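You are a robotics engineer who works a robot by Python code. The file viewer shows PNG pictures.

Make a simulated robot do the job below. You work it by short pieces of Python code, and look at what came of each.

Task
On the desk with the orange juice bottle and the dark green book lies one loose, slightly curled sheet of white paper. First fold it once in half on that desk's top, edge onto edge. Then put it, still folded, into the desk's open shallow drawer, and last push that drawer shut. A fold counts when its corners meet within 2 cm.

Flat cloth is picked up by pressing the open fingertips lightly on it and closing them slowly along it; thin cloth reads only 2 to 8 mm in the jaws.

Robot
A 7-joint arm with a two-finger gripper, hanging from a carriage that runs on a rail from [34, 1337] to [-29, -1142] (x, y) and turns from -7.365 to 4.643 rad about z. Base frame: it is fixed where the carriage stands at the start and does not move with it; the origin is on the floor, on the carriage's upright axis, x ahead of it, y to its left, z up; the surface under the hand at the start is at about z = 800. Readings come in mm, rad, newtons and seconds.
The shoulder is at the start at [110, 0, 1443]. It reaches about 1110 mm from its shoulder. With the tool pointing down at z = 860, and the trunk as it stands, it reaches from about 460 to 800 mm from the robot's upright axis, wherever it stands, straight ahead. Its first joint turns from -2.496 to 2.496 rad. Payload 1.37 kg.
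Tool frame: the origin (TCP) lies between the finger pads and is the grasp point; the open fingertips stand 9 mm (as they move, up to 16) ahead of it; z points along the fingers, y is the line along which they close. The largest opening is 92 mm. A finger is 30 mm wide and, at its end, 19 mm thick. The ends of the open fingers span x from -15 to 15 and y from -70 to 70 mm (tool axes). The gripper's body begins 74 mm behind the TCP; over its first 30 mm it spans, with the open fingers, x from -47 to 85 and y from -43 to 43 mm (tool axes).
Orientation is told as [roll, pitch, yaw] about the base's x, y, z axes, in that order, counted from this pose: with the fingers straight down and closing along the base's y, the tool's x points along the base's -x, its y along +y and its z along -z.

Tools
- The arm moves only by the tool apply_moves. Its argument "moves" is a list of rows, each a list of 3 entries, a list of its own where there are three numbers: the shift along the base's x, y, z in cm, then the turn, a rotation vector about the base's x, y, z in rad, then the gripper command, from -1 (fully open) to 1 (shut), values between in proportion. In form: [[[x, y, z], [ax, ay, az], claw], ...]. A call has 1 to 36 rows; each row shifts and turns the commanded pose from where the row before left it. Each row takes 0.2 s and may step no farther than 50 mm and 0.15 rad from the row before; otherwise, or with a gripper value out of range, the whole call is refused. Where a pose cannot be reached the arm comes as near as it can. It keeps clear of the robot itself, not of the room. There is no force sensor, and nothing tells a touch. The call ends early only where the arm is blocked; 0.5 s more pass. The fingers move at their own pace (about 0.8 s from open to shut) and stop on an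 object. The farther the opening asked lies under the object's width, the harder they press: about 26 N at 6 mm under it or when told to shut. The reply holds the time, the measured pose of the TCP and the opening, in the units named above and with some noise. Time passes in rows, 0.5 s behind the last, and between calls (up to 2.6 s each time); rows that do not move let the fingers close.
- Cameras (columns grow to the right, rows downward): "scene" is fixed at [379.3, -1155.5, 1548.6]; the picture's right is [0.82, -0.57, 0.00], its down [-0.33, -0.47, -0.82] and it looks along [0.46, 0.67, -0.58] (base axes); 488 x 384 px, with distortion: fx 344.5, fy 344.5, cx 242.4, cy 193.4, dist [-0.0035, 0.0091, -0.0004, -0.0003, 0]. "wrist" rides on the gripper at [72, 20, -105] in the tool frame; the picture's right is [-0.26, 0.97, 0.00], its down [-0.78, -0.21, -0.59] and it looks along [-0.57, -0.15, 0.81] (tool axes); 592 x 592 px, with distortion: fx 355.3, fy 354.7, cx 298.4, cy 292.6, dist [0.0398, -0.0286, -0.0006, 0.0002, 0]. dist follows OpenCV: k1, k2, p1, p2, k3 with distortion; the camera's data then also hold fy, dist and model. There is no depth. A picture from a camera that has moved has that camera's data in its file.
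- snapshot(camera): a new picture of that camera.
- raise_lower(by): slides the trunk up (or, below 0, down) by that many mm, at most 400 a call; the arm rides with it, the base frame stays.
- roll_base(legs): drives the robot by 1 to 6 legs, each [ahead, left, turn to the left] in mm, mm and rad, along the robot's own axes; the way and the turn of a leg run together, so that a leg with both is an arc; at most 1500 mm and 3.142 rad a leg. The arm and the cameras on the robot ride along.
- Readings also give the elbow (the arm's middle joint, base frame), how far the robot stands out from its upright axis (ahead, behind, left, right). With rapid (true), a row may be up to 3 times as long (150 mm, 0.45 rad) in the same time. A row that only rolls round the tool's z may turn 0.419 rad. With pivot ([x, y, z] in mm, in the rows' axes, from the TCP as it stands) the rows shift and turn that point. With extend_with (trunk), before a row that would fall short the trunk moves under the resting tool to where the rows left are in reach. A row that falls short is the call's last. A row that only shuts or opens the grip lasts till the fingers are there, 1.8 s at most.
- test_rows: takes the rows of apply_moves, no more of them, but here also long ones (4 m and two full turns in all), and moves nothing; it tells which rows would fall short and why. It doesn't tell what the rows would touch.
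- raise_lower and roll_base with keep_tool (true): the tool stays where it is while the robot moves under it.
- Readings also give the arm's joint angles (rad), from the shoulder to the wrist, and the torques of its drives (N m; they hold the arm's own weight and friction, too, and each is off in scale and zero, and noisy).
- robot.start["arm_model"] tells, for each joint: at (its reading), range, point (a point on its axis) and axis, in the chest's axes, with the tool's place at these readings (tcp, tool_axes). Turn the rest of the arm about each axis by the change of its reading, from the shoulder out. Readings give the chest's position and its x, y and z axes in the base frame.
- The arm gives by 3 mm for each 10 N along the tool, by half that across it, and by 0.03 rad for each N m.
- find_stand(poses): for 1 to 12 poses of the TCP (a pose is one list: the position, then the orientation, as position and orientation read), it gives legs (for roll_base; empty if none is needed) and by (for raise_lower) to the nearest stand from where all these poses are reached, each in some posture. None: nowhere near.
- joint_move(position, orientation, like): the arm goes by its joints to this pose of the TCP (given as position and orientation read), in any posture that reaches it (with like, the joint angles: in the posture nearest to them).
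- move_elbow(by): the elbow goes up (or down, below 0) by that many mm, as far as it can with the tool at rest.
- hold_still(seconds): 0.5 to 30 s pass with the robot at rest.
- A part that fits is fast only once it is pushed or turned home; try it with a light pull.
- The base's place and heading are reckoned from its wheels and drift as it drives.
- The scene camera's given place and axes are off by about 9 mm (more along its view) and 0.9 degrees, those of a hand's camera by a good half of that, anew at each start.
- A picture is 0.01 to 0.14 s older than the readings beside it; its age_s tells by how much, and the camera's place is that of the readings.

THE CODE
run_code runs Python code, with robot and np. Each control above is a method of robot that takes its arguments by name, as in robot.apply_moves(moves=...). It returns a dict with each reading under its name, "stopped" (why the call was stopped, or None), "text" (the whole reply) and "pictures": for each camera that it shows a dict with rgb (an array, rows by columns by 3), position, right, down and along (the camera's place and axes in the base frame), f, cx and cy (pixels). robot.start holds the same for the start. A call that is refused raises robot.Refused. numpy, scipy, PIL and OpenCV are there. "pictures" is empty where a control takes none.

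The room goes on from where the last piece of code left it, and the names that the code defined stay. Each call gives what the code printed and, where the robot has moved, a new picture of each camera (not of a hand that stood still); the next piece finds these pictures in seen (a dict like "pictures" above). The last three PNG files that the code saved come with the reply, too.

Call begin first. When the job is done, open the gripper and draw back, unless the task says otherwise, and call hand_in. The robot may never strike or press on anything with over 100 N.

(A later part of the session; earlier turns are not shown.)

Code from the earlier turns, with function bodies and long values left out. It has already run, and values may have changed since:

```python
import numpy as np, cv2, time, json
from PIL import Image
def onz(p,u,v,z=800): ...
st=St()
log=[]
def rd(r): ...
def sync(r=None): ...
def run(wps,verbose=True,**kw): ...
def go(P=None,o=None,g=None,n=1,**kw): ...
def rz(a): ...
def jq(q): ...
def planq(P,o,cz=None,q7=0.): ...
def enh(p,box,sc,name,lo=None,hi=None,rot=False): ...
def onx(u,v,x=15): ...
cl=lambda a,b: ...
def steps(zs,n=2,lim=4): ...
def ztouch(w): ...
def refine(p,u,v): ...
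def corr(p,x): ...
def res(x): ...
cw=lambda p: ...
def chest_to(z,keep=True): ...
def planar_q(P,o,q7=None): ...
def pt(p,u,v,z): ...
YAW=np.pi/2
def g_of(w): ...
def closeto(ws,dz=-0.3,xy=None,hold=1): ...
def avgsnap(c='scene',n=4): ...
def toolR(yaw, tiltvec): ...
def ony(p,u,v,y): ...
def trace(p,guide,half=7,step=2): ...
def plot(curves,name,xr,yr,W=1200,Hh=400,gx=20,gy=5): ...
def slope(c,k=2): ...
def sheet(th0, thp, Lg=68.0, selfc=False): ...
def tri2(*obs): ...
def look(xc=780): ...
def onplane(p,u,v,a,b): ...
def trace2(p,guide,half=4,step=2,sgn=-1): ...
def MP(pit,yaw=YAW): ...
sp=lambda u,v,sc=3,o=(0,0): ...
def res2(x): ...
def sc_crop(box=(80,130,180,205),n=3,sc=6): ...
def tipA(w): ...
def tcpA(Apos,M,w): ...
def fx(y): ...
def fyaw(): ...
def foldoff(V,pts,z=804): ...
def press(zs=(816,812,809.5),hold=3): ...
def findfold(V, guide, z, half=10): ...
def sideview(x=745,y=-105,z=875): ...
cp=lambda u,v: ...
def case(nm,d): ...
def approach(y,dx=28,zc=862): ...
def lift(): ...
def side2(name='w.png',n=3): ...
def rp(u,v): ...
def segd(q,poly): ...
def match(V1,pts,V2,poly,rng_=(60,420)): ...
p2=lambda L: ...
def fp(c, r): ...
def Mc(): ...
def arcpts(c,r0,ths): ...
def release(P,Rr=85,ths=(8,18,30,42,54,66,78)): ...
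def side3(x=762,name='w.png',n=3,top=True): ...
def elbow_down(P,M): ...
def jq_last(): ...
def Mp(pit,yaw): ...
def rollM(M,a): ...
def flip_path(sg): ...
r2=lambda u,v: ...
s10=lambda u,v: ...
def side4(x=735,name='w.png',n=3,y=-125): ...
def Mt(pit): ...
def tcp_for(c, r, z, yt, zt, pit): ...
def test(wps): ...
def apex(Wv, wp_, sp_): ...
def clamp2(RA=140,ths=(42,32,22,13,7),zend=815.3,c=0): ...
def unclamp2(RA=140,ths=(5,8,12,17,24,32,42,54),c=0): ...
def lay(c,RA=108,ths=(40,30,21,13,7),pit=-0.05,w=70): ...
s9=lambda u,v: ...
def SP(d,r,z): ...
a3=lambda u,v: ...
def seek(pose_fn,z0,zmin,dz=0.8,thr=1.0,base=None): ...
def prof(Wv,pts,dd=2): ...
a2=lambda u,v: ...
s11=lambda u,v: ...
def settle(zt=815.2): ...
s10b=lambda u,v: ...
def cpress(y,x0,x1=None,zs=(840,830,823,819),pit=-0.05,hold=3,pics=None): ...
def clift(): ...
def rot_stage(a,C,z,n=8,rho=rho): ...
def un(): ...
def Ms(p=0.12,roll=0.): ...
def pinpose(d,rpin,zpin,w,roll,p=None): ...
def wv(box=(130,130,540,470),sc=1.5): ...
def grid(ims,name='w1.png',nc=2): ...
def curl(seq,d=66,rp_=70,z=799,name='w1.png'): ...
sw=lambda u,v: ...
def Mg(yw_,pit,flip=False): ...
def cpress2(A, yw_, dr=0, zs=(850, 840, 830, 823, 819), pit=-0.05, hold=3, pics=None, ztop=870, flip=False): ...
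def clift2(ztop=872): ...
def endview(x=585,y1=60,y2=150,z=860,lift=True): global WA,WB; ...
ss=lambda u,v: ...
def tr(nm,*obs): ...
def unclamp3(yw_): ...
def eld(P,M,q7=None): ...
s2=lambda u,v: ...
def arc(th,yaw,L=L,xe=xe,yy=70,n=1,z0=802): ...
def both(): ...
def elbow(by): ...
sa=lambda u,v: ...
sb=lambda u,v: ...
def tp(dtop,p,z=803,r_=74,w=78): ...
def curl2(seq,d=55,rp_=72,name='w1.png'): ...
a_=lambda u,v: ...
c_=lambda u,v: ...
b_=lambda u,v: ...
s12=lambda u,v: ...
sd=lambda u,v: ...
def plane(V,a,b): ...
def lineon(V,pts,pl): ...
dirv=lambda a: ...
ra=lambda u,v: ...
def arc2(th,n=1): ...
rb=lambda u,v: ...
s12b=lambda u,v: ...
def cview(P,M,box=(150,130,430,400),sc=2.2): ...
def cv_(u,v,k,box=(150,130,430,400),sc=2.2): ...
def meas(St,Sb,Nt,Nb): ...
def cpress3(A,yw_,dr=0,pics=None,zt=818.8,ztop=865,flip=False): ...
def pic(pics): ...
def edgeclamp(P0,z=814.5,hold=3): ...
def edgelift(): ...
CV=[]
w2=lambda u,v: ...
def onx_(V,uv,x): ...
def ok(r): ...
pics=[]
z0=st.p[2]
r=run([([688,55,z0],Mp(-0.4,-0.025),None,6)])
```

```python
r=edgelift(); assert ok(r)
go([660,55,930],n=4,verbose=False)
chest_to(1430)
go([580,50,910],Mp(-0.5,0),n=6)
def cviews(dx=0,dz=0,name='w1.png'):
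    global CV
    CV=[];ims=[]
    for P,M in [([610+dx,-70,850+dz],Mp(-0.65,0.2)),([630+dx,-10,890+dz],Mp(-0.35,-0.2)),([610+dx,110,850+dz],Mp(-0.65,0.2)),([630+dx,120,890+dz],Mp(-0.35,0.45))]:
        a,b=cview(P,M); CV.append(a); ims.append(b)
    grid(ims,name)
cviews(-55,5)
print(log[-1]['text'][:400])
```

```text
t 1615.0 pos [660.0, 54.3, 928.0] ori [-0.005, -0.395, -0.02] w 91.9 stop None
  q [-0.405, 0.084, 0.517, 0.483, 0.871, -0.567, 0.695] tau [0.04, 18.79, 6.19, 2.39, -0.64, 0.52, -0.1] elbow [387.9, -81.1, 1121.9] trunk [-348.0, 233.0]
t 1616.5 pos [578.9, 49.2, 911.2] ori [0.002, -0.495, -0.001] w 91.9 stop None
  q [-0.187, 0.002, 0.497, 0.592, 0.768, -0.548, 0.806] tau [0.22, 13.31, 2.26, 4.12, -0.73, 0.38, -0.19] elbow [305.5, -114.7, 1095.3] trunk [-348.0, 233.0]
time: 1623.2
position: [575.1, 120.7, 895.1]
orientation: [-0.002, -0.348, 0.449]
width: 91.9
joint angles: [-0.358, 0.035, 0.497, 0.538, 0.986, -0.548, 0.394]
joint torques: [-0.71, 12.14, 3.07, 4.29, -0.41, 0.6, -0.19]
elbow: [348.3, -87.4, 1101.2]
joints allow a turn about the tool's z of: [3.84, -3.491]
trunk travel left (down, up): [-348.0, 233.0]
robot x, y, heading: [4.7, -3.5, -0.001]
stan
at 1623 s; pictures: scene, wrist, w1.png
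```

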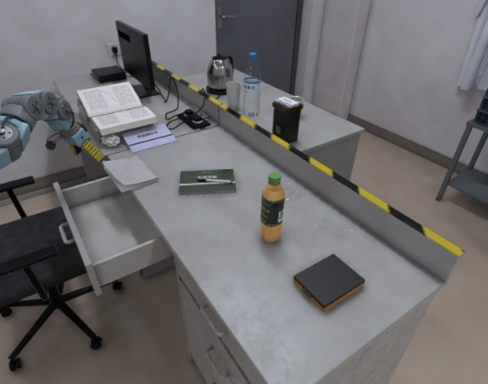

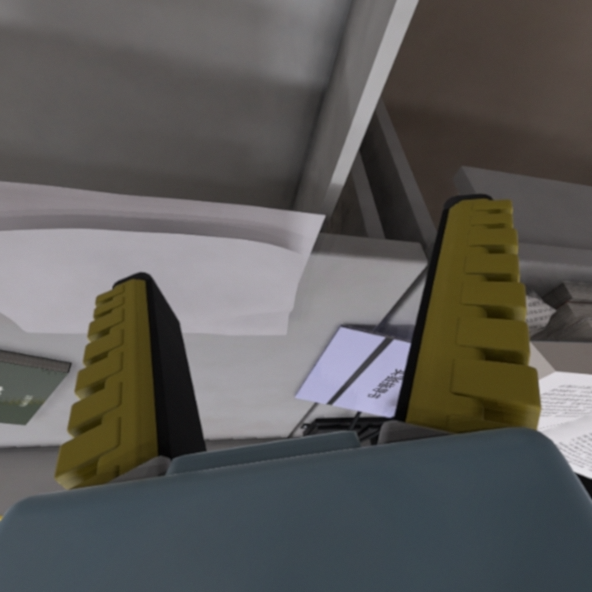

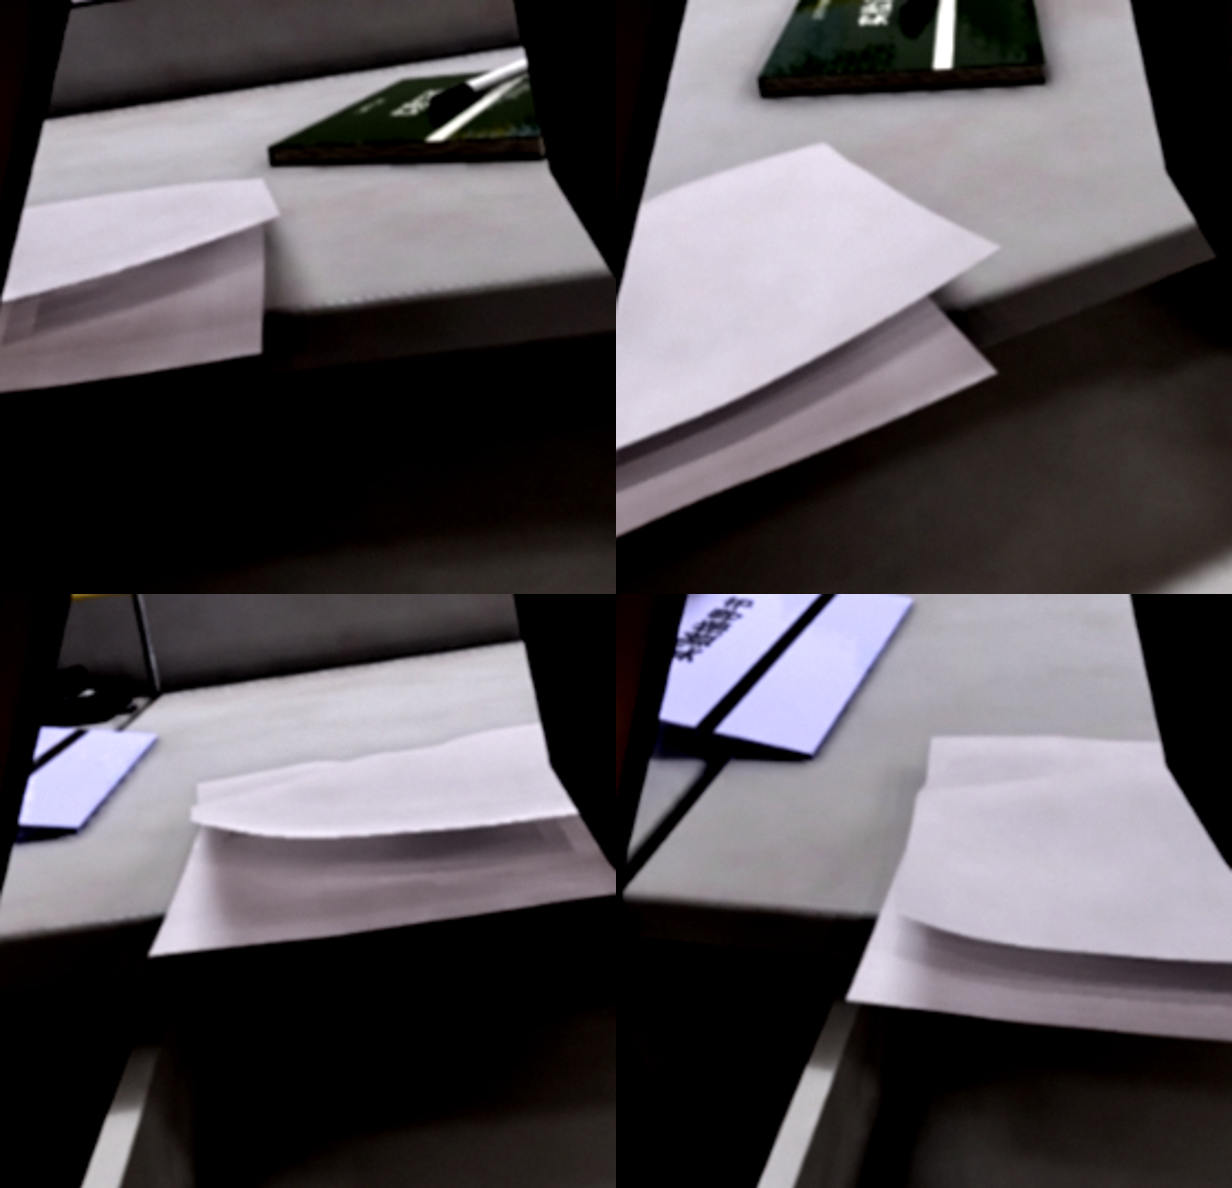

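```python
meas(((280,216),(1001,247)),((262,353),(997,373)),((191,819),(899,911)),((149,956),(846,1000)))
tr('fS',(CV[0],*cv_(263,180,0)),(CV[1],*cv_(824,143,1)))
tr('fN',(CV[2],*cv_(198,783,2)),(CV[3],*cv_(931,738,3)))
print('desk edge',[onz(CV[3],*cv_(u,v,3)).round(0) for u,v in [(640,903),(750,910),(860,917)]],[onz(CV[0],*cv_(u,v,0)).round(0) for u,v in [(300,312),(450,295),(600,278)]])
print(st.last['joint angles'])
```

```text
St [637.3 -64.7 835.9] [0.3, 0.3]
Sb [623.4 -54.3 802.3] [0.4, 0.4]
Nt [614.8 136.4 843.2] [0.2, 0.2]
Nb [615.9 154.9 807.4] [0.2, 0.2]
S [ 13.9 -10.4  33.6] 37.8
N [ -1.1 -18.6  35.7] 40.3
fS [763.8 -54.  816. ] [0.1, 0.1]
fN [746.5 152.8 819.8] [0.2, 0.2]
desk edge [array([658., 244., 800.]), array([658., 202., 800.]), array([659., 163., 800.])] [array([653., -65., 800.]), array([ 649., -111.,  800.]), array([ 646., -154.,  800.])]
[-0.358, 0.035, 0.497, 0.538, 0.986, -0.548, 0.394]
at 1623 s; pictures: none, as the robot has not moved
```

```python
YW=0.03
MA=lambda p:Mg(YW,p,True); MB=lambda p:Mg(YW,p,False)
def arcp(th,Mf,L=128,xf=755,y=50,n=2,z0=803): return ([xf-L*np.cos(th),y-YW*L*(np.cos(th)-1),z0+L*np.sin(th)],Mf(-min(1.3,np.pi/2-th)),None,n)
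r=go([570,50,930],Mp(-0.5,0.3),n=5,verbose=False)
r=go([570,50,930],MA(-0.7),n=14); assert ok(r)
ths=np.radians([10,20,30,40,50,60,70,80,90])
test([([570,50,860],MA(-1.2),None,1),([585,50,820],MA(-1.3),None,1),([627,50,808],None,None,1)]+[arcp(t,MA) for t in ths]+[([720,50,965],None,None,1),(None,Mg(YW+np.pi/2,0,False),None,1),(None,MB(0),None,1)]+[arcp(t,MB) for t in ths[::-1]]+[([627,50,808],MB(-1.3),None,1),([585,50,820],None,None,1)])
```

```text
t 1627.8 pos [568.8, 50.7, 930.1] ori [-0.702, 0.008, 1.601] w 91.9 stop None
  q [-0.099, -0.045, 0.518, 0.639, 0.586, -0.492, -0.714] tau [0.3, 13.73, 1.16, 3.12, -1.02, 0.84, -0.16] elbow [256.9, -122.7, 1086.0] trunk [-348.0, 233.0]
every row is in reach
at 1628 s; pictures: scene, wrist
```

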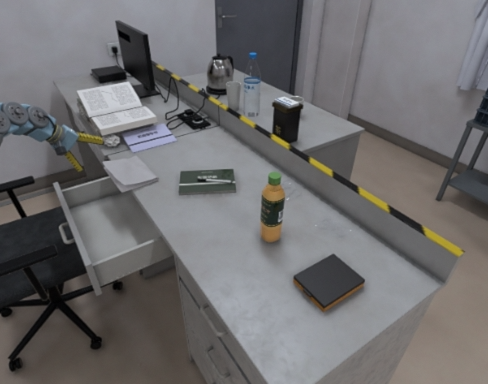

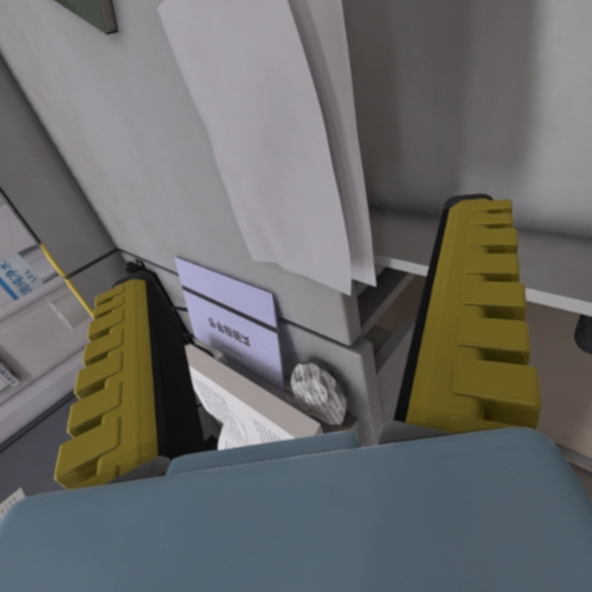

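```python
r=run([([565,50,870],MA(-1.15),None,6),([575,50,823],MA(-1.3),None,6)]); assert ok(r)
r=run([([627,50,808.5],None,None,6),(None,None,None,1)]); assert ok(r)
pics=[]; pic(pics)
r=run([(None,None,g_of(55),3),(None,None,None,2)]); assert ok(r)
pic(pics); grid(pics,'w1.png',1)
```

```text
t 1630.7 pos [573.9, 50.2, 824.0] ori [-1.298, 0.006, 1.596] w 91.9 stop None
  q [-0.375, -0.117, 0.073, 0.431, -1.189, -0.124, -0.155] tau [-1.23, 7.91, 3.0, 8.36, -0.9, -0.32, 0.01] elbow [121.3, -32.1, 938.4] trunk [-348.0, 233.0]
t 1632.4 pos [627.4, 49.6, 811.0] ori [-1.3, 0.006, 1.597] w 91.9 stop None
  q [-0.325, -0.063, 0.073, 0.38, -1.283, -0.094, -0.07] tau [-0.77, 10.44, 1.07, 8.95, -0.62, 0.24, -0.19] elbow [171.5, -18.9, 931.3] trunk [-348.0, 233.0]
t 1634.6 pos [627.2, 49.6, 810.7] ori [-1.3, 0.006, 1.597] w 55.7 stop None
  q [-0.325, -0.063, 0.073, 0.38, -1.283, -0.094, -0.07] tau [0.09, 11.72, 1.21, 9.23, -0.57, 0.27, -0.23] elbow [171.5, -18.9, 931.3] trunk [-348.0, 233.0]
at 1635 s; pictures: scene, wrist, w1.png
```

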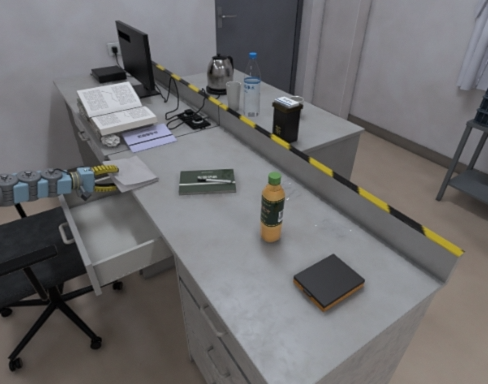

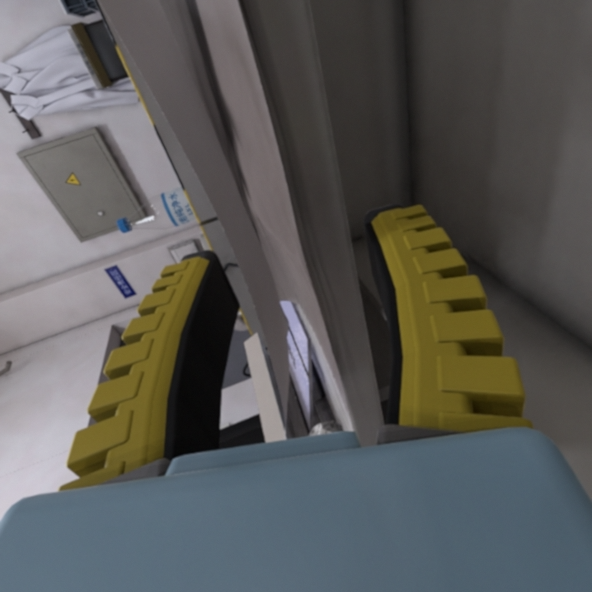

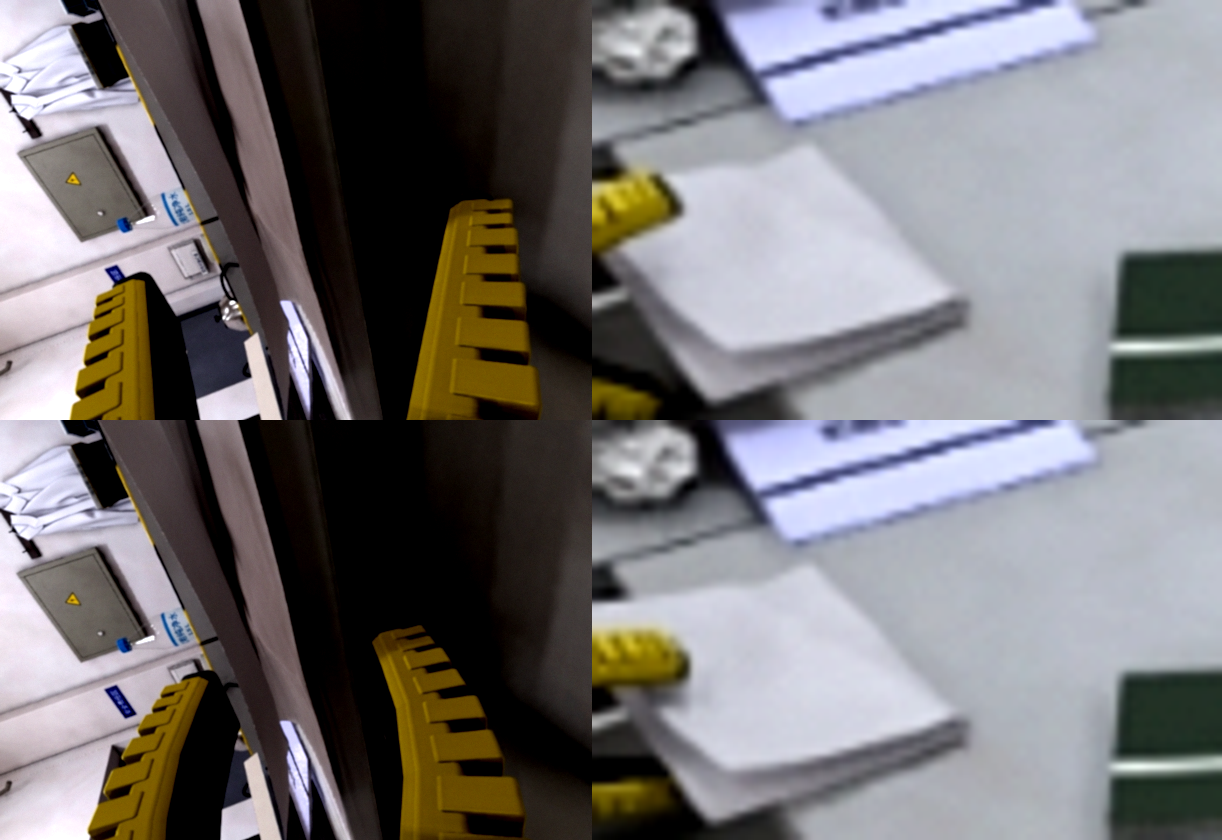

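```python
pics=[]
for w in (35,18,7):
    r=run([(None,None,g_of(w),2),(None,None,None,2)]); assert ok(r)
    pic(pics)
grid(pics,'w1.png',1)
```

```text
t 1636.0 pos [627.3, 49.7, 810.7] ori [-1.3, 0.006, 1.597] w 35.8 stop None
  q [-0.325, -0.063, 0.073, 0.38, -1.285, -0.094, -0.07] tau [0.42, 9.92, 1.57, 9.56, -0.56, 0.1, -0.13] elbow [171.5, -18.9, 931.3] trunk [-348.0, 233.0]
t 1637.4 pos [627.3, 49.7, 810.7] ori [-1.3, 0.006, 1.597] w 18.6 stop None
  q [-0.325, -0.063, 0.073, 0.38, -1.285, -0.094, -0.07] tau [-0.71, 10.91, 1.27, 9.19, -0.63, 0.16, -0.24] elbow [171.5, -18.9, 931.3] trunk [-348.0, 233.0]
t 1638.8 pos [627.3, 49.6, 810.6] ori [-1.3, 0.006, 1.597] w 8.2 stop None
  q [-0.325, -0.063, 0.073, 0.38, -1.285, -0.094, -0.068] tau [-0.66, 9.83, 1.89, 8.97, -0.61, 0.25, -0.23] elbow [171.5, -18.9, 931.3] trunk [-348.0, 233.0]
at 1639 s; pictures: scene, wrist, w1.png
```

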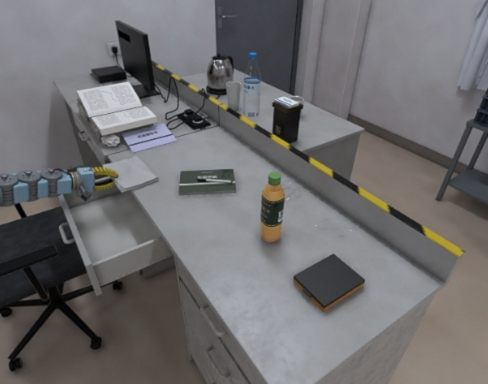

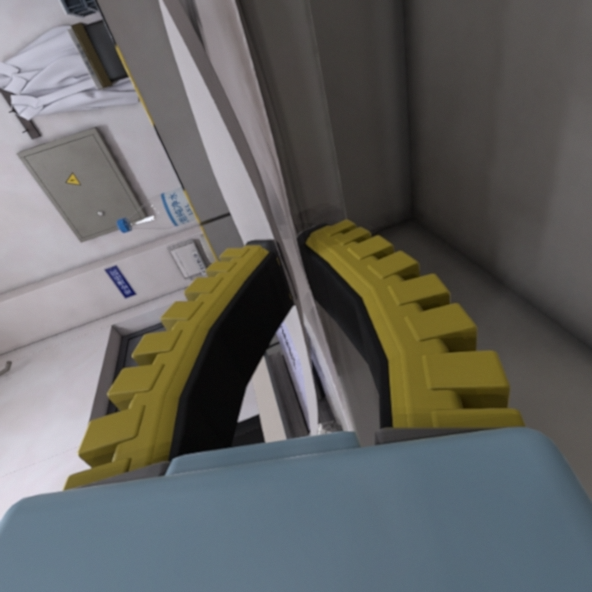

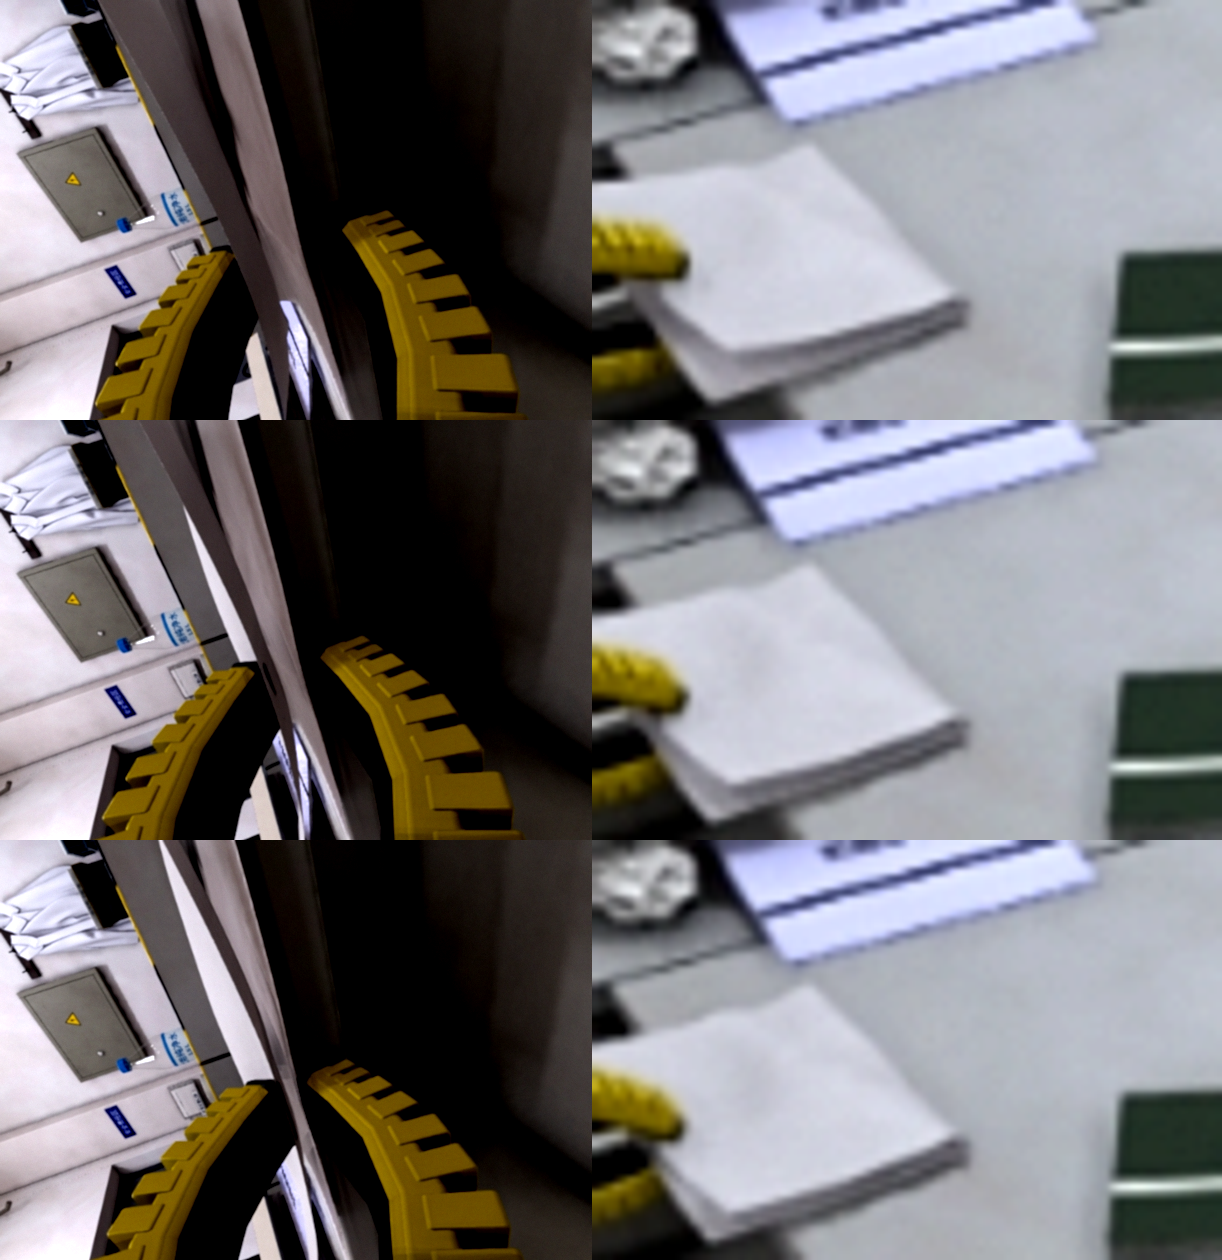

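```python
pics=[]
r=run([(None,None,g_of(3),2),(None,None,None,2)]); assert ok(r)
pic(pics)
r=run([([625,50,811],None,None,2),(None,None,1.0,2),(None,None,None,2)]); assert ok(r)
pic(pics)
grid(pics,'w1.png',1)
```

```text
t 1640.9 pos [627.4, 49.7, 810.6] ori [-1.3, 0.006, 1.597] w 0.1 stop None
  q [-0.325, -0.063, 0.073, 0.379, -1.286, -0.094, -0.066] tau [-0.56, 10.56, 0.78, 8.22, -0.52, -0.07, -0.33] elbow [173.0, -15.5, 933.4] trunk [-348.0, 233.0]
t 1653.0 pos [623.9, 50.7, 811.7] ori [-1.3, 0.006, 1.597] w 4.1 stop None
  q [-0.332, -0.066, 0.077, 0.384, -1.257, -0.098, -0.091] tau [-0.3, 11.11, 2.1, 8.73, -0.66, 0.09, -0.25] elbow [169.6, -16.3, 935.4] trunk [-348.0, 233.0]
at 1653 s; pictures: scene, wrist, w1.png
```

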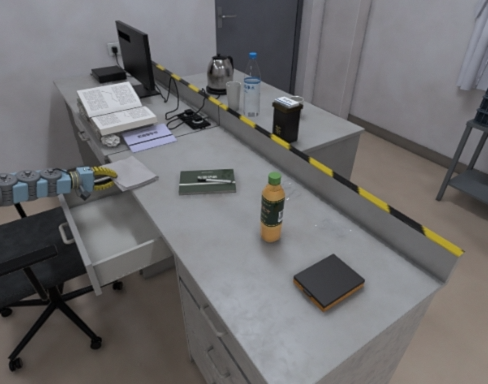

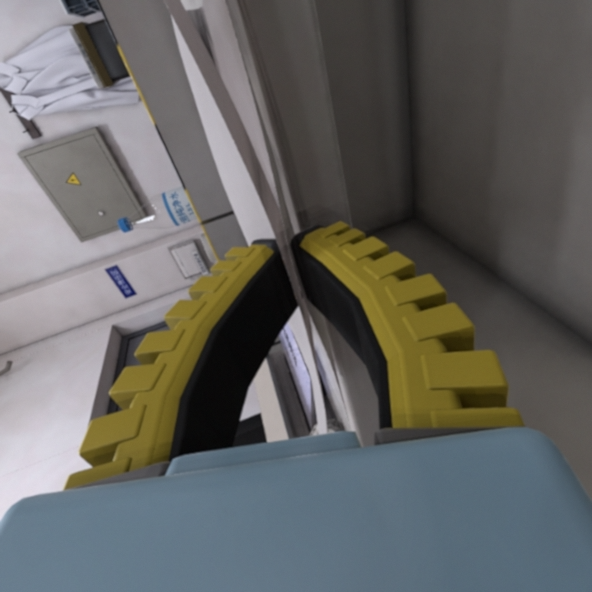

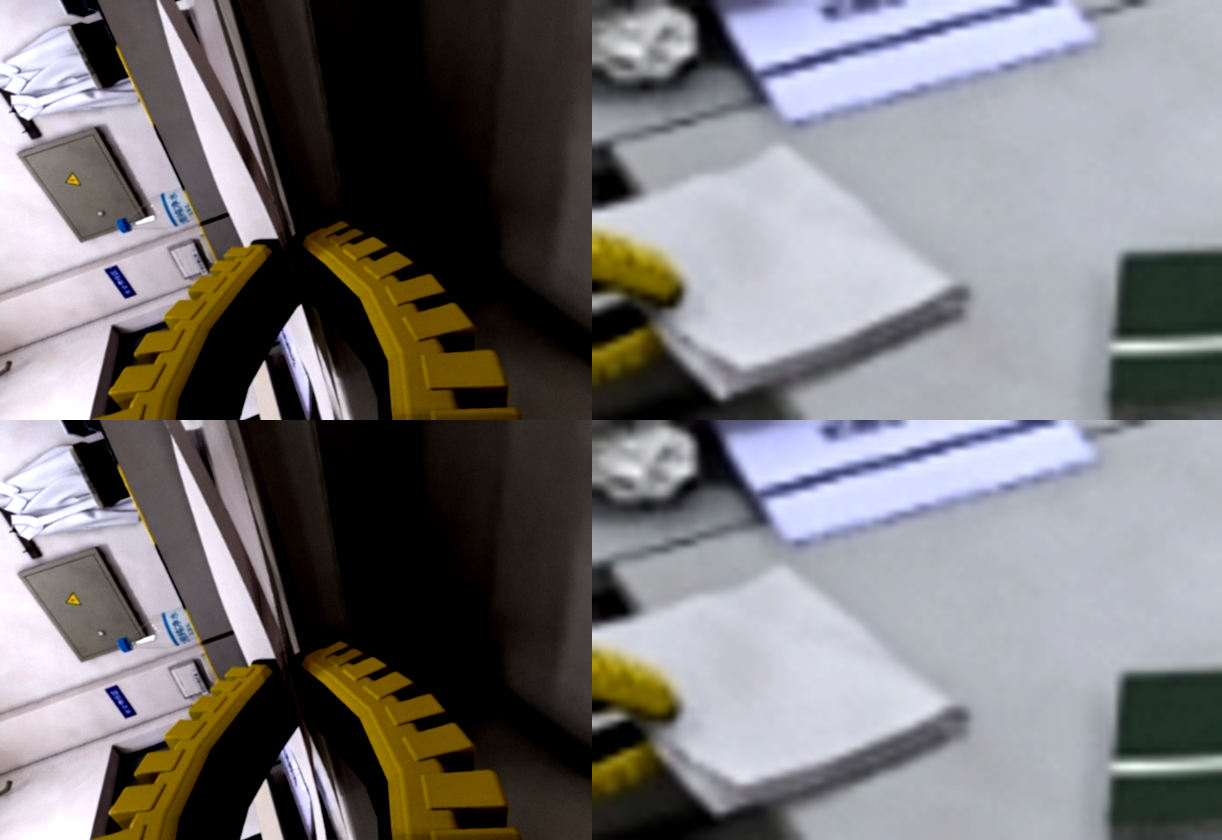

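```python
pics=[]
r=run([arcp(t,MA,L=126,xf=749,n=3) for t in np.radians([10,18,26,35])]); assert ok(r)
pic(pics)
r=run([arcp(t,MA,L=126,xf=749,n=3) for t in np.radians([45,55,65,75])]); assert ok(r)
pic(pics)
grid(pics,'w1.png',1)
```

```text
!! time: 1655.2
position: [632.4, 49.3, 849.2]
orientation: [-1.213, 0.004, 1.599]
width: 4.1
joint angles: [-0.517, -0.089, 0.25, 0.442, -0.599, -0.208, -0.358]
joint torques: [-0.96, 9.51, 4.35, 7.13, -0.93, 0.55, -0.21]
elbow: [201.4, -69.6, 964.7]
joints allow a turn about the tool's z of: [6.283, -3.491]
trunk travel left (down, up): [-348.0, 233.0]
robot x, y, heading: [4.7, -3.5, -0.001]
stands out: [644.0, 140.0, 106.0, 178.0]
chest position: [-1.3, -0.5, 1430.6]
chest axes: [[1.0, 0.0, 0.0001], [0.0, 1.0, -0.0001], [-0.0001, 0.0001, 1.0]]
stopped in row 9: the arm was blocked; the commanded pose is now the measured one
Traceback (most recent call last):
  File "code294", line 2, in <module>
    r=run([arcp(t,MA,L=126,xf=749,n=3) for t in np.radians([10,18,26,35])]); assert ok(r)
                                                                                    ~~^^^
AssertionError
at 1658 s; pictures: scene, wrist
```

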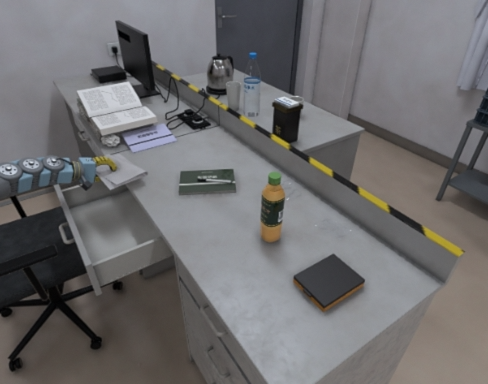

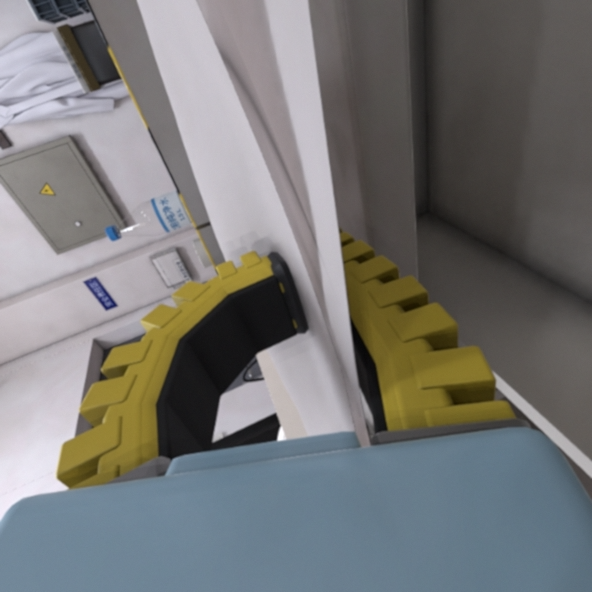

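```python
Image.fromarray(sc_crop(box=(70,130,170,205),n=4,sc=11)).save('w1.png')
W=avgsnap('wrist',3); enh(W,(100,120,520,470),2.8,'w2.png',30,190)
r=rd(robot.hold_still(seconds=1.0)); print(r['text'])
for l in log[-6:]: print(l['time'],l['position'],l['width'],l['joint angles'],l['joint torques'])
```

```text
time: 1698.7
position: [651.0, 53.5, 813.7]
orientation: [-1.424, 0.006, 1.57]
width: 4.1
joint angles: [-0.548, -0.04, 0.145, 0.323, -1.684, -0.169, 0.548]
joint torques: [0.19, 12.63, 3.92, 11.95, -0.79, -0.09, -0.44]
elbow: [206.4, -30.9, 927.7]
trunk travel left (down, up): [-348.0, 233.0]
robot x, y, heading: [4.7, -3.5, -0.001]
stands out: [666.0, 140.0, 117.0, 128.0]
chest position: [-1.5, -0.4, 1430.8]
chest axes: [[1.0, 0.0, -0.0001], [0.0, 1.0, 0.0], [0.0001, 0.0, 1.0]]
stopped: the arm was blocked; the commanded pose is now the measured one
1636.0 [627.3, 49.7, 810.7] 35.8 [-0.325, -0.063, 0.073, 0.38, -1.285, -0.094, -0.07] [0.42, 9.92, 1.57, 9.56, -0.56, 0.1, -0.13]
1637.4 [627.3, 49.7, 810.7] 18.6 [-0.325, -0.063, 0.073, 0.38, -1.285, -0.094, -0.07] [-0.71, 10.91, 1.27, 9.19, -0.63, 0.16, -0.24]
1638.8 [627.3, 49.6, 810.6] 8.2 [-0.325, -0.063, 0.073, 0.38, -1.285, -0.094, -0.068] [-0.66, 9.83, 1.89, 8.97, -0.61, 0.25, -0.23]
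1640.9 [627.4, 49.7, 810.6] 0.1 [-0.325, -0.063, 0.073, 0.379, -1.286, -0.094, -0.066] [-0.56, 10.56, 0.78, 8.22, -0.52, -0.07, -0.33]
1653.0 [623.9, 50.7, 811.7] 4.1 [-0.332, -0.066, 0.077, 0.384, -1.257, -0.098, -0.091] [-0.3, 11.11, 2.1, 8.73, -0.66, 0.09, -0.25]
1655.2 [632.4, 49.3, 849.2] 4.1 [-0.517, -0.089, 0.25, 0.442, -0.599, -0.208, -0.358] [-0.96, 9.51, 4.35, 7.13, -0.93, 0.55, -0.21]
at 1700 s; pictures: scene, wrist, w1.png, w2.png
```

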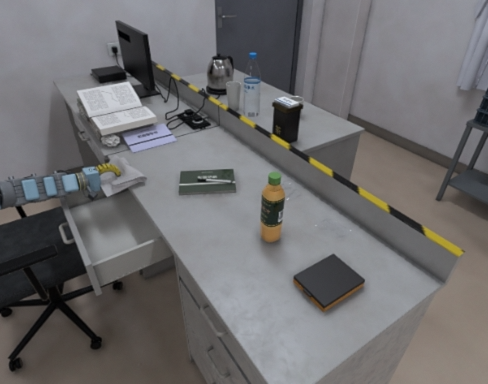

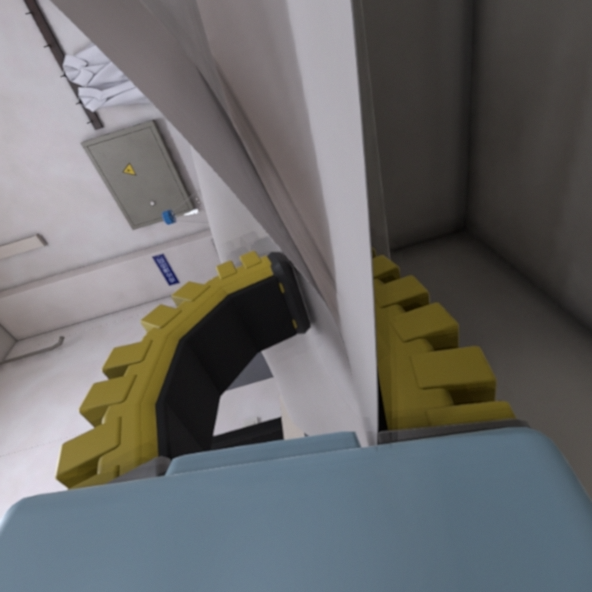

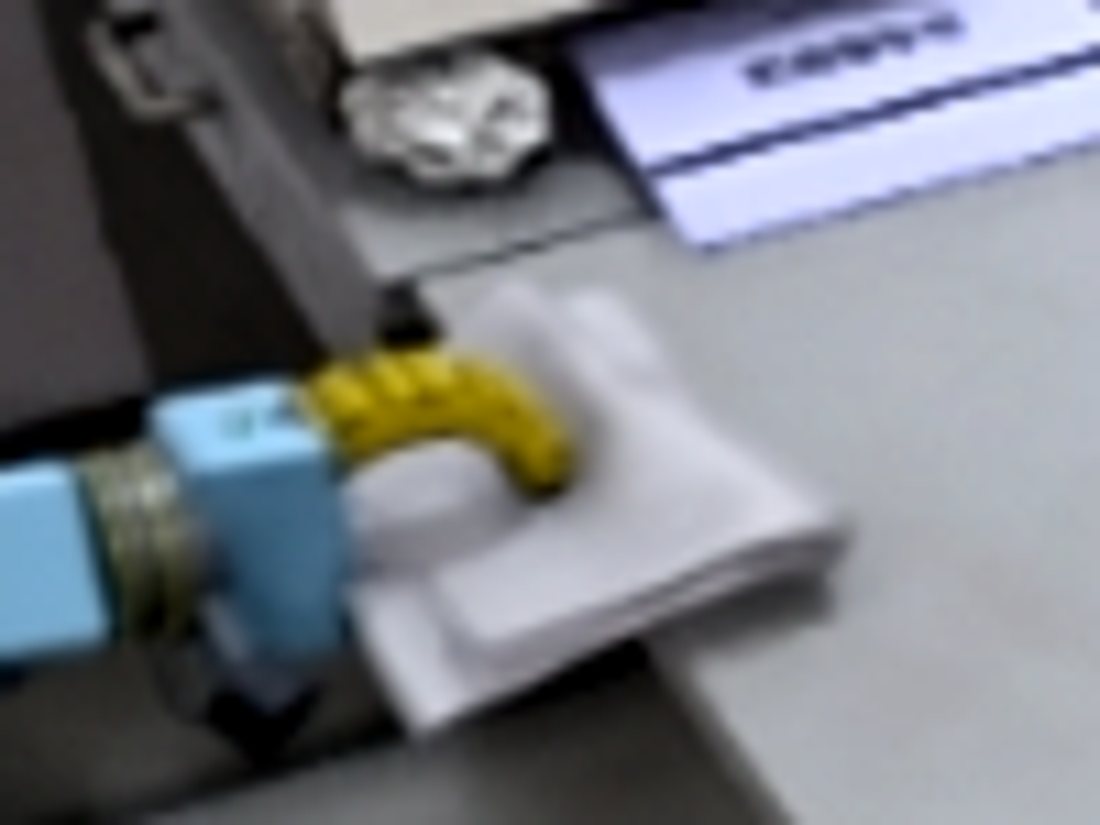

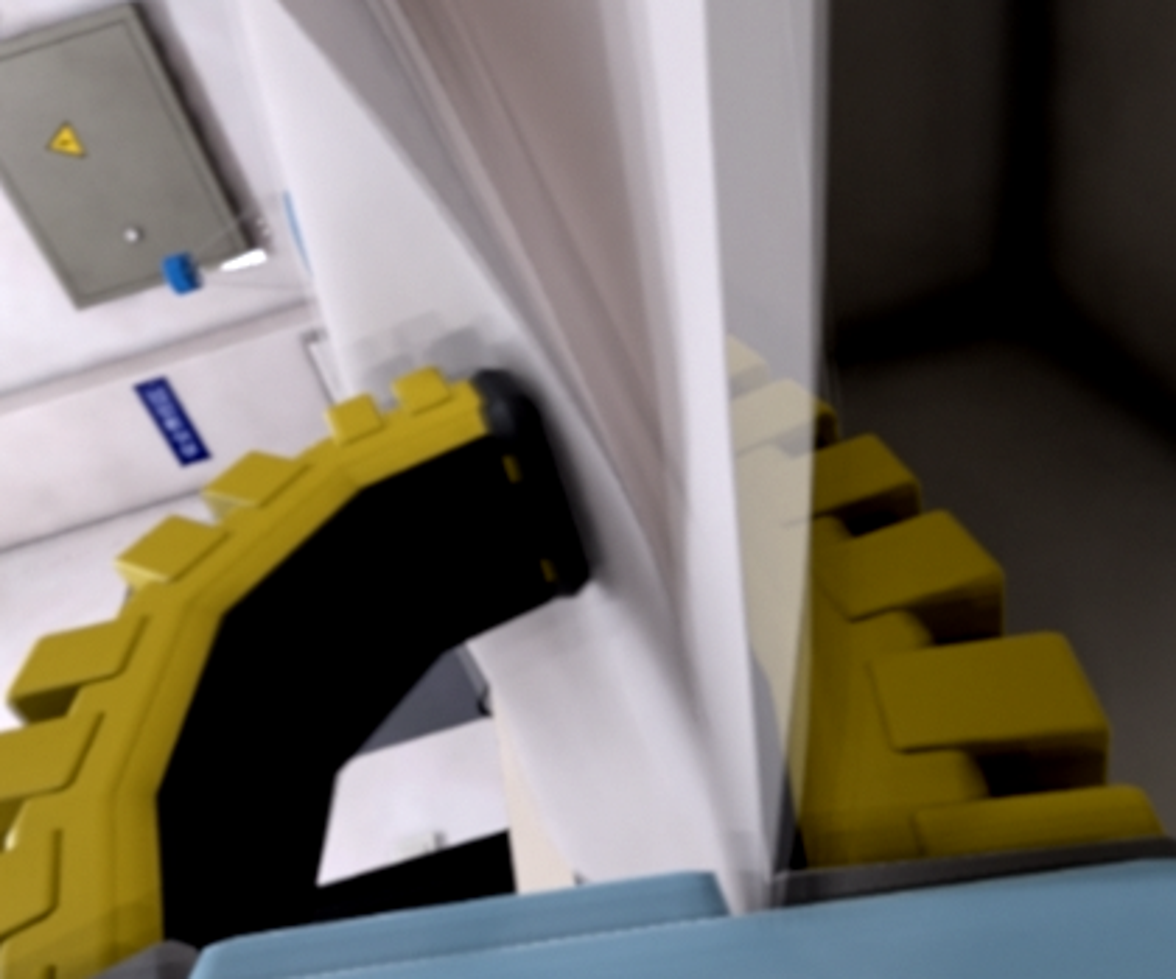

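```python
r=robot.apply_moves(moves=[[[0,0,0.5],[0,0,0],g_of(14)],[[0,0,0.5],[0,0,0],g_of(14)],[[0,0,0],[0,0,0],g_of(14)],[[0,0,0],[0,0,0],g_of(14)]]); rd(r); log.append({k:v for k,v in r.items() if k!='pictures'})
print(r['text']); sync(r); st.g=g_of(14)
def rawpic(r,name='w1.png',box=(70,130,170,205),sc=8):
    im=r['pictures']['scene']['rgb'][box[1]:box[3],box[0]:box[2]].astype(float); im=np.clip((im-50)/135,0,1)*255
    Image.fromarray(im.astype(np.uint8)).resize((im.shape[1]*sc,im.shape[0]*sc),Image.BICUBIC).save(name)
rawpic(r)
```

```text
time: 1709.0
position: [648.1, 52.1, 819.7]
orientation: [-1.438, 0.007, 1.572]
width: 14.9
joint angles: [-0.546, -0.045, 0.147, 0.33, -1.681, -0.171, 0.538]
joint torques: [-0.84, 11.03, 4.93, 9.26, -0.96, -0.64, -0.15]
elbow: [202.3, -33.5, 933.2]
joints allow a turn about the tool's z of: [2.443, -4.189]
trunk travel left (down, up): [-348.0, 233.0]
robot x, y, heading: [4.7, -3.5, -0.001]
stands out: [667.0, 140.0, 116.0, 131.0]
chest position: [-1.4, -0.4, 1430.8]
chest axes: [[1.0, 0.0, 0.0], [0.0, 1.0, 0.0], [0.0, 0.0, 1.0]]
Traceback (most recent call last):
  File "code296", line 6, in <module>
    rawpic(r)
    ~~~~~~^^^
  File "code296", line 4, in rawpic
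    im=r['pictures']['scene']['rgb'][box[1]:box[3],box[0]:box[2]].astype(float); im=np.clip((im-50)/135,0,1)*255
       ~~~~~~~~~~~~~^^^^^^^^^
KeyError: 'scene'
at 1709 s; pictures: scene, wrist
```

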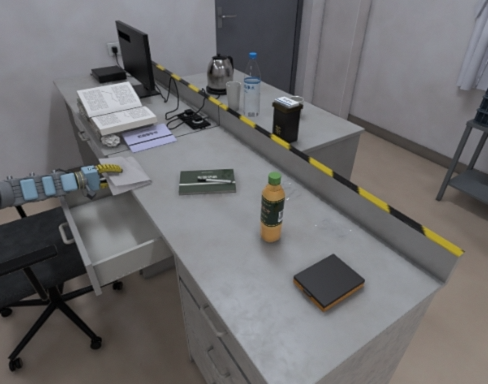

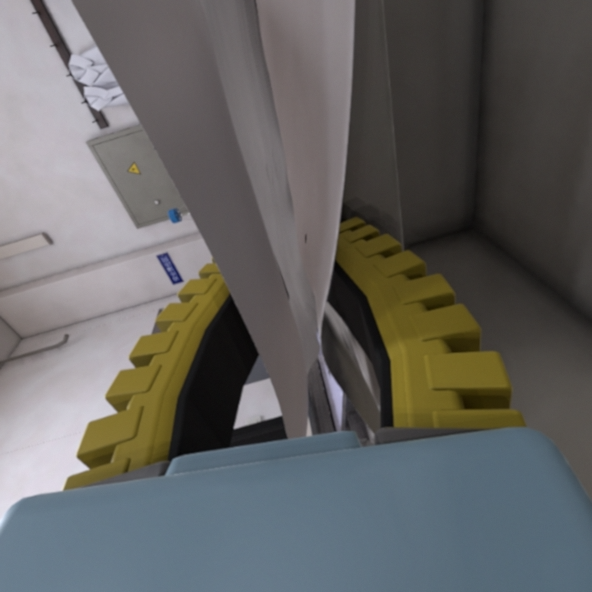

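```python
Image.fromarray(sc_crop(box=(70,130,170,205),n=4,sc=11)).save('w1.png')
r=rd(robot.hold_still(seconds=0.5)); print(r['time'],r['position'],r['stopped'],r['joint torques'])
prev=None
for l in log:
    if l['width']<9: print(l['time'],l['position'],l['orientation'],l['width'],l['stopped'])
```

```text
1709.6 [648.1, 52.2, 819.6] None [-0.71, 11.64, 4.82, 8.37, -0.89, -0.89, -0.17]
43.7 [740.5, 50.8, 901.6] [0.002, -0.498, -0.002] 0.0 None
45.2 [769.5, -18.0, 920.3] [0.001, -0.198, 0.0] 0.0 None
48.0 [748.9, -89.8, 849.0] [0.005, -0.006, -0.001] 0.0 None
48.8 [750.0, -91.0, 831.9] [0.003, 0.001, 0.0] 0.0 None
49.5 [749.8, -89.3, 825.6] [0.003, 0.0, 0.0] 0.0 None
50.2 [750.1, -88.6, 821.7] [0.003, 0.001, 0.0] 0.0 None
50.9 [748.9, -89.5, 817.3] [0.003, 0.001, 0.0] 0.0 None
51.4 [748.6, -90.2, 815.3] [0.003, 0.001, 0.0] 0.0 None
52.0 [748.7, -89.3, 813.9] [0.003, 0.001, 0.0] 0.0 None
52.5 [748.7, -89.2, 814.1] [0.003, 0.001, 0.0] 0.0 None
53.0 [748.9, -89.3, 813.8] [0.003, 0.001, -0.002] 0.0 None
54.1 [749.0, -90.9, 831.2] [0.003, 0.0, -0.002] 0.0 None
123.9 [780.8, 109.6, 959.0] [0.001, -0.001, 1.568] 0.0 None
124.3 [780.5, 109.7, 958.9] [0.001, -0.003, 1.568] 0.0 None
179.4 [780.2, 38.5, 882.1] [0.003, 0.002, 1.571] 0.1 None
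182.2 [780.5, 57.1, 940.4] [0.003, 0.002, 1.571] 0.1 None
184.2 [775.7, -72.9, 895.4] [0.075, -0.449, 1.402] 0.1 None
262.8 [786.2, 84.6, 847.4] [0.002, -0.001, 1.52] 6.0 None
275.4 [745.0, 74.0, 1009.6] [-0.695, -0.003, 1.575] 6.0 None
280.2 [725.7, 71.5, 934.4] [-1.248, -0.024, 1.564] 6.0 None
283.1 [689.7, 72.0, 872.9] [-1.247, -0.027, 1.563] 6.0 None
285.6 [638.8, 72.7, 839.6] [-1.247, -0.027, 1.563] 6.0 None
287.3 [635.8, 71.3, 811.5] [-1.248, -0.025, 1.563] 6.0 None
288.6 [636.8, 70.7, 806.1] [-1.249, -0.025, 1.562] 6.0 None
289.8 [636.8, 70.9, 806.1] [-1.249, -0.025, 1.564] 8.3 None
310.5 [626.6, 71.9, 835.4] [-1.102, -0.024, 1.561] 7.7 None
312.7 [668.8, 70.9, 834.5] [-0.999, -0.022, 1.553] 7.7 None
315.1 [706.5, 79.4, 838.9] [-0.852, -0.019, 1.553] 7.7 None
325.2 [723.2, 78.1, 816.3] [0.193, -0.005, 1.583] 8.6 None
329.5 [720.0, 78.9, 813.7] [-0.003, 0.003, 1.579] 5.4 None
331.0 [719.4, 79.3, 821.1] [-0.001, 0.003, 1.579] 5.2 None
347.7 [729.5, 47.4, 823.0] [0.002, 0.005, 1.603] 8.7 None
349.1 [729.3, 47.4, 822.9] [0.002, 0.005, 1.603] 3.4 None
352.1 [730.2, 49.1, 813.8] [0.0, 0.0, 1.607] 3.6 None
354.9 [709.4, 48.8, 872.0] [-0.002, 0.002, 1.607] 3.6 None
357.7 [739.5, -14.3, 823.6] [0.0, -0.001, 1.653] 3.6 None
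361.4 [740.1, -13.9, 813.5] [0.0, 0.007, 1.653] 3.2 None
364.2 [719.7, -12.6, 876.8] [0.0, 0.009, 1.653] 2.8 None
365.5 [698.2, -104.3, 882.9] [-0.006, 0.005, 1.568] 2.8 None
368.5 [697.6, -100.1, 887.7] [-0.003, 0.004, 1.564] 2.5 None
371.4 [733.6, 17.3, 822.2] [0.001, 0.003, 1.644] 2.5 None
373.6 [736.5, 17.6, 813.8] [0.001, 0.0, 1.646] 3.6 None
375.9 [715.8, 18.7, 879.8] [0.0, 0.003, 1.647] 2.9 None
378.6 [730.2, 107.9, 824.7] [0.002, 0.003, 1.63] 2.9 None
381.8 [732.8, 107.4, 813.4] [-0.001, 0.008, 1.625] 0.0 None
384.8 [710.3, 108.0, 879.0] [-0.003, 0.008, 1.625] 3.6 None
387.9 [730.2, 137.3, 823.4] [-0.001, 0.008, 1.625] 3.6 None
390.2 [732.1, 137.6, 813.8] [-0.002, 0.004, 1.629] 3.6 None
393.0 [709.3, 138.3, 879.0] [-0.002, 0.005, 1.629] 3.6 None
395.8 [728.0, 164.6, 823.9] [0.003, 0.006, 1.625] 3.6 None
398.3 [731.2, 164.7, 813.3] [-0.006, 0.005, 1.624] 3.6 None
401.0 [708.5, 166.7, 880.3] [-0.005, 0.005, 1.628] 3.6 None
402.5 [705.0, 39.9, 890.3] [-0.001, 0.005, 1.571] 3.6 None
403.7 [699.9, -105.3, 881.5] [0.001, 0.003, 1.571] 3.6 None
407.1 [701.4, -99.4, 888.1] [0.0, 0.003, 1.565] 3.2 None
409.7 [731.4, 76.3, 824.7] [-0.001, 0.004, 1.659] 3.2 None
412.0 [731.7, 76.2, 813.9] [-0.003, 0.002, 1.661] 3.5 None
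414.1 [729.6, 75.9, 868.6] [-0.004, 0.004, 1.663] 3.5 None
417.1 [733.0, 46.3, 822.6] [-0.002, 0.005, 1.665] 3.5 None
419.4 [733.9, 44.4, 811.4] [-0.002, 0.002, 1.66] 3.5 None
421.4 [734.3, 45.7, 868.2] [-0.002, 0.003, 1.662] 3.5 None
423.9 [737.2, 17.6, 822.6] [-0.002, 0.003, 1.662] 3.5 None
426.6 [737.6, 16.5, 813.2] [0.004, 0.003, 1.662] 2.6 None
428.6 [736.9, 16.2, 867.6] [-0.001, 0.003, 1.665] 2.5 None
431.1 [739.6, -11.4, 823.5] [0.001, 0.003, 1.665] 2.5 None
433.0 [739.8, -11.1, 814.1] [0.001, 0.002, 1.665] 3.1 None
434.9 [739.5, -12.4, 868.6] [-0.001, 0.003, 1.665] 2.4 None
436.1 [701.0, -104.5, 881.0] [-0.002, 0.001, 1.572] 2.4 None
628.9 [636.2, 71.2, 813.7] [-1.25, -0.02, 1.56] 5.3 None
634.4 [644.3, 72.1, 859.9] [-1.249, -0.017, 1.56] 4.4 None
638.8 [714.3, 70.9, 949.2] [-1.248, -0.018, 1.561] 4.4 None
642.1 [713.8, 68.8, 983.4] [-1.249, -0.018, 1.561] 4.4 None
644.4 [713.6, 70.7, 986.0] [-1.125, -0.754, 1.251] 4.4 None
647.3 [714.6, 71.4, 986.4] [0.069, -1.249, -0.077] 4.4 None
650.2 [714.7, 71.3, 986.0] [1.127, -0.715, -1.273] 4.4 None
652.8 [713.9, 69.4, 983.7] [1.243, 0.024, -1.578] 4.4 None
656.2 [765.4, 43.6, 983.2] [1.244, 0.018, -1.578] 4.4 None
659.0 [769.2, 33.5, 929.9] [1.243, 0.02, -1.576] 4.4 None
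661.2 [769.9, 28.2, 889.3] [1.243, 0.02, -1.576] 4.4 None
663.5 [770.4, 22.8, 859.7] [1.243, 0.02, -1.576] 4.4 None
665.8 [769.9, 17.7, 834.5] [1.243, 0.02, -1.576] 4.4 None
1164.5 [636.1, 70.0, 813.5] [-1.255, -0.039, 1.555] 5.7 None
1166.3 [636.2, 70.0, 813.5] [-1.255, -0.039, 1.555] 4.1 None
1169.2 [659.4, 70.6, 880.1] [-0.968, -0.03, 1.549] 4.1 None
1171.8 [702.5, 71.0, 921.3] [-0.523, -0.018, 1.54] 4.1 None
1175.3 [746.2, 69.3, 961.3] [-0.001, -0.002, 1.53] 4.1 None
1181.1 [735.0, 69.9, 962.1] [-0.002, 0.002, 0.0] 4.1 None
1183.5 [735.3, 70.1, 961.7] [-0.002, 0.002, 0.001] 4.1 None
1188.7 [726.2, 69.6, 963.8] [0.001, 0.003, -1.612] 4.1 None
1191.9 [726.5, 69.8, 963.7] [0.001, 0.003, -1.612] 4.1 None
1194.9 [762.5, 70.9, 945.0] [0.493, 0.014, -1.601] 4.1 None
1197.6 [729.0, 71.1, 909.9] [0.666, 0.021, -1.592] 4.1 None
1199.9 [745.7, 71.4, 964.5] [0.55, 0.02, -1.592] 4.1 None
1202.2 [745.6, 68.7, 960.8] [0.843, 0.025, -1.593] 4.1 None
1204.9 [746.3, 69.9, 955.2] [1.097, 0.027, -1.58] 4.1 None
1207.7 [712.2, 70.1, 919.0] [1.098, 0.027, -1.581] 4.1 None
1211.5 [691.9, 70.1, 901.6] [1.098, 0.029, -1.58] 4.1 None
1215.5 [636.7, 69.5, 818.9] [1.244, 0.028, -1.574] 4.1 None
1217.5 [635.7, 69.5, 817.0] [1.243, 0.03, -1.583] 8.1 None
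1463.7 [637.6, 44.4, 806.1] [-1.298, -0.027, 1.566] 6.0 None
1465.2 [637.7, 43.4, 803.1] [-1.308, -0.027, 1.567] 1.5 stopped in row 4: the arm was blocked; the commanded pose is now the measured one
1468.2 [638.3, 43.2, 802.1] [-1.311, -0.033, 1.569] 3.0 stopped in row 1: the arm was blocked; the commanded pose is now the measured one
1478.3 [647.0, 44.7, 798.4] [-1.34, -0.04, 1.574] 4.7 stopped in row 1: the arm was blocked; the commanded pose is now the measured one
1638.8 [627.3, 49.6, 810.6] [-1.3, 0.006, 1.597] 8.2 None
1640.9 [627.4, 49.7, 810.6] [-1.3, 0.006, 1.597] 0.1 None
1653.0 [623.9, 50.7, 811.7] [-1.3, 0.006, 1.597] 4.1 None
1655.2 [632.4, 49.3, 849.2] [-1.213, 0.004, 1.599] 4.1 stopped in row 9: the arm was blocked; the commanded pose is now the measured one
at 1710 s; pictures: scene, wrist, w1.png
```

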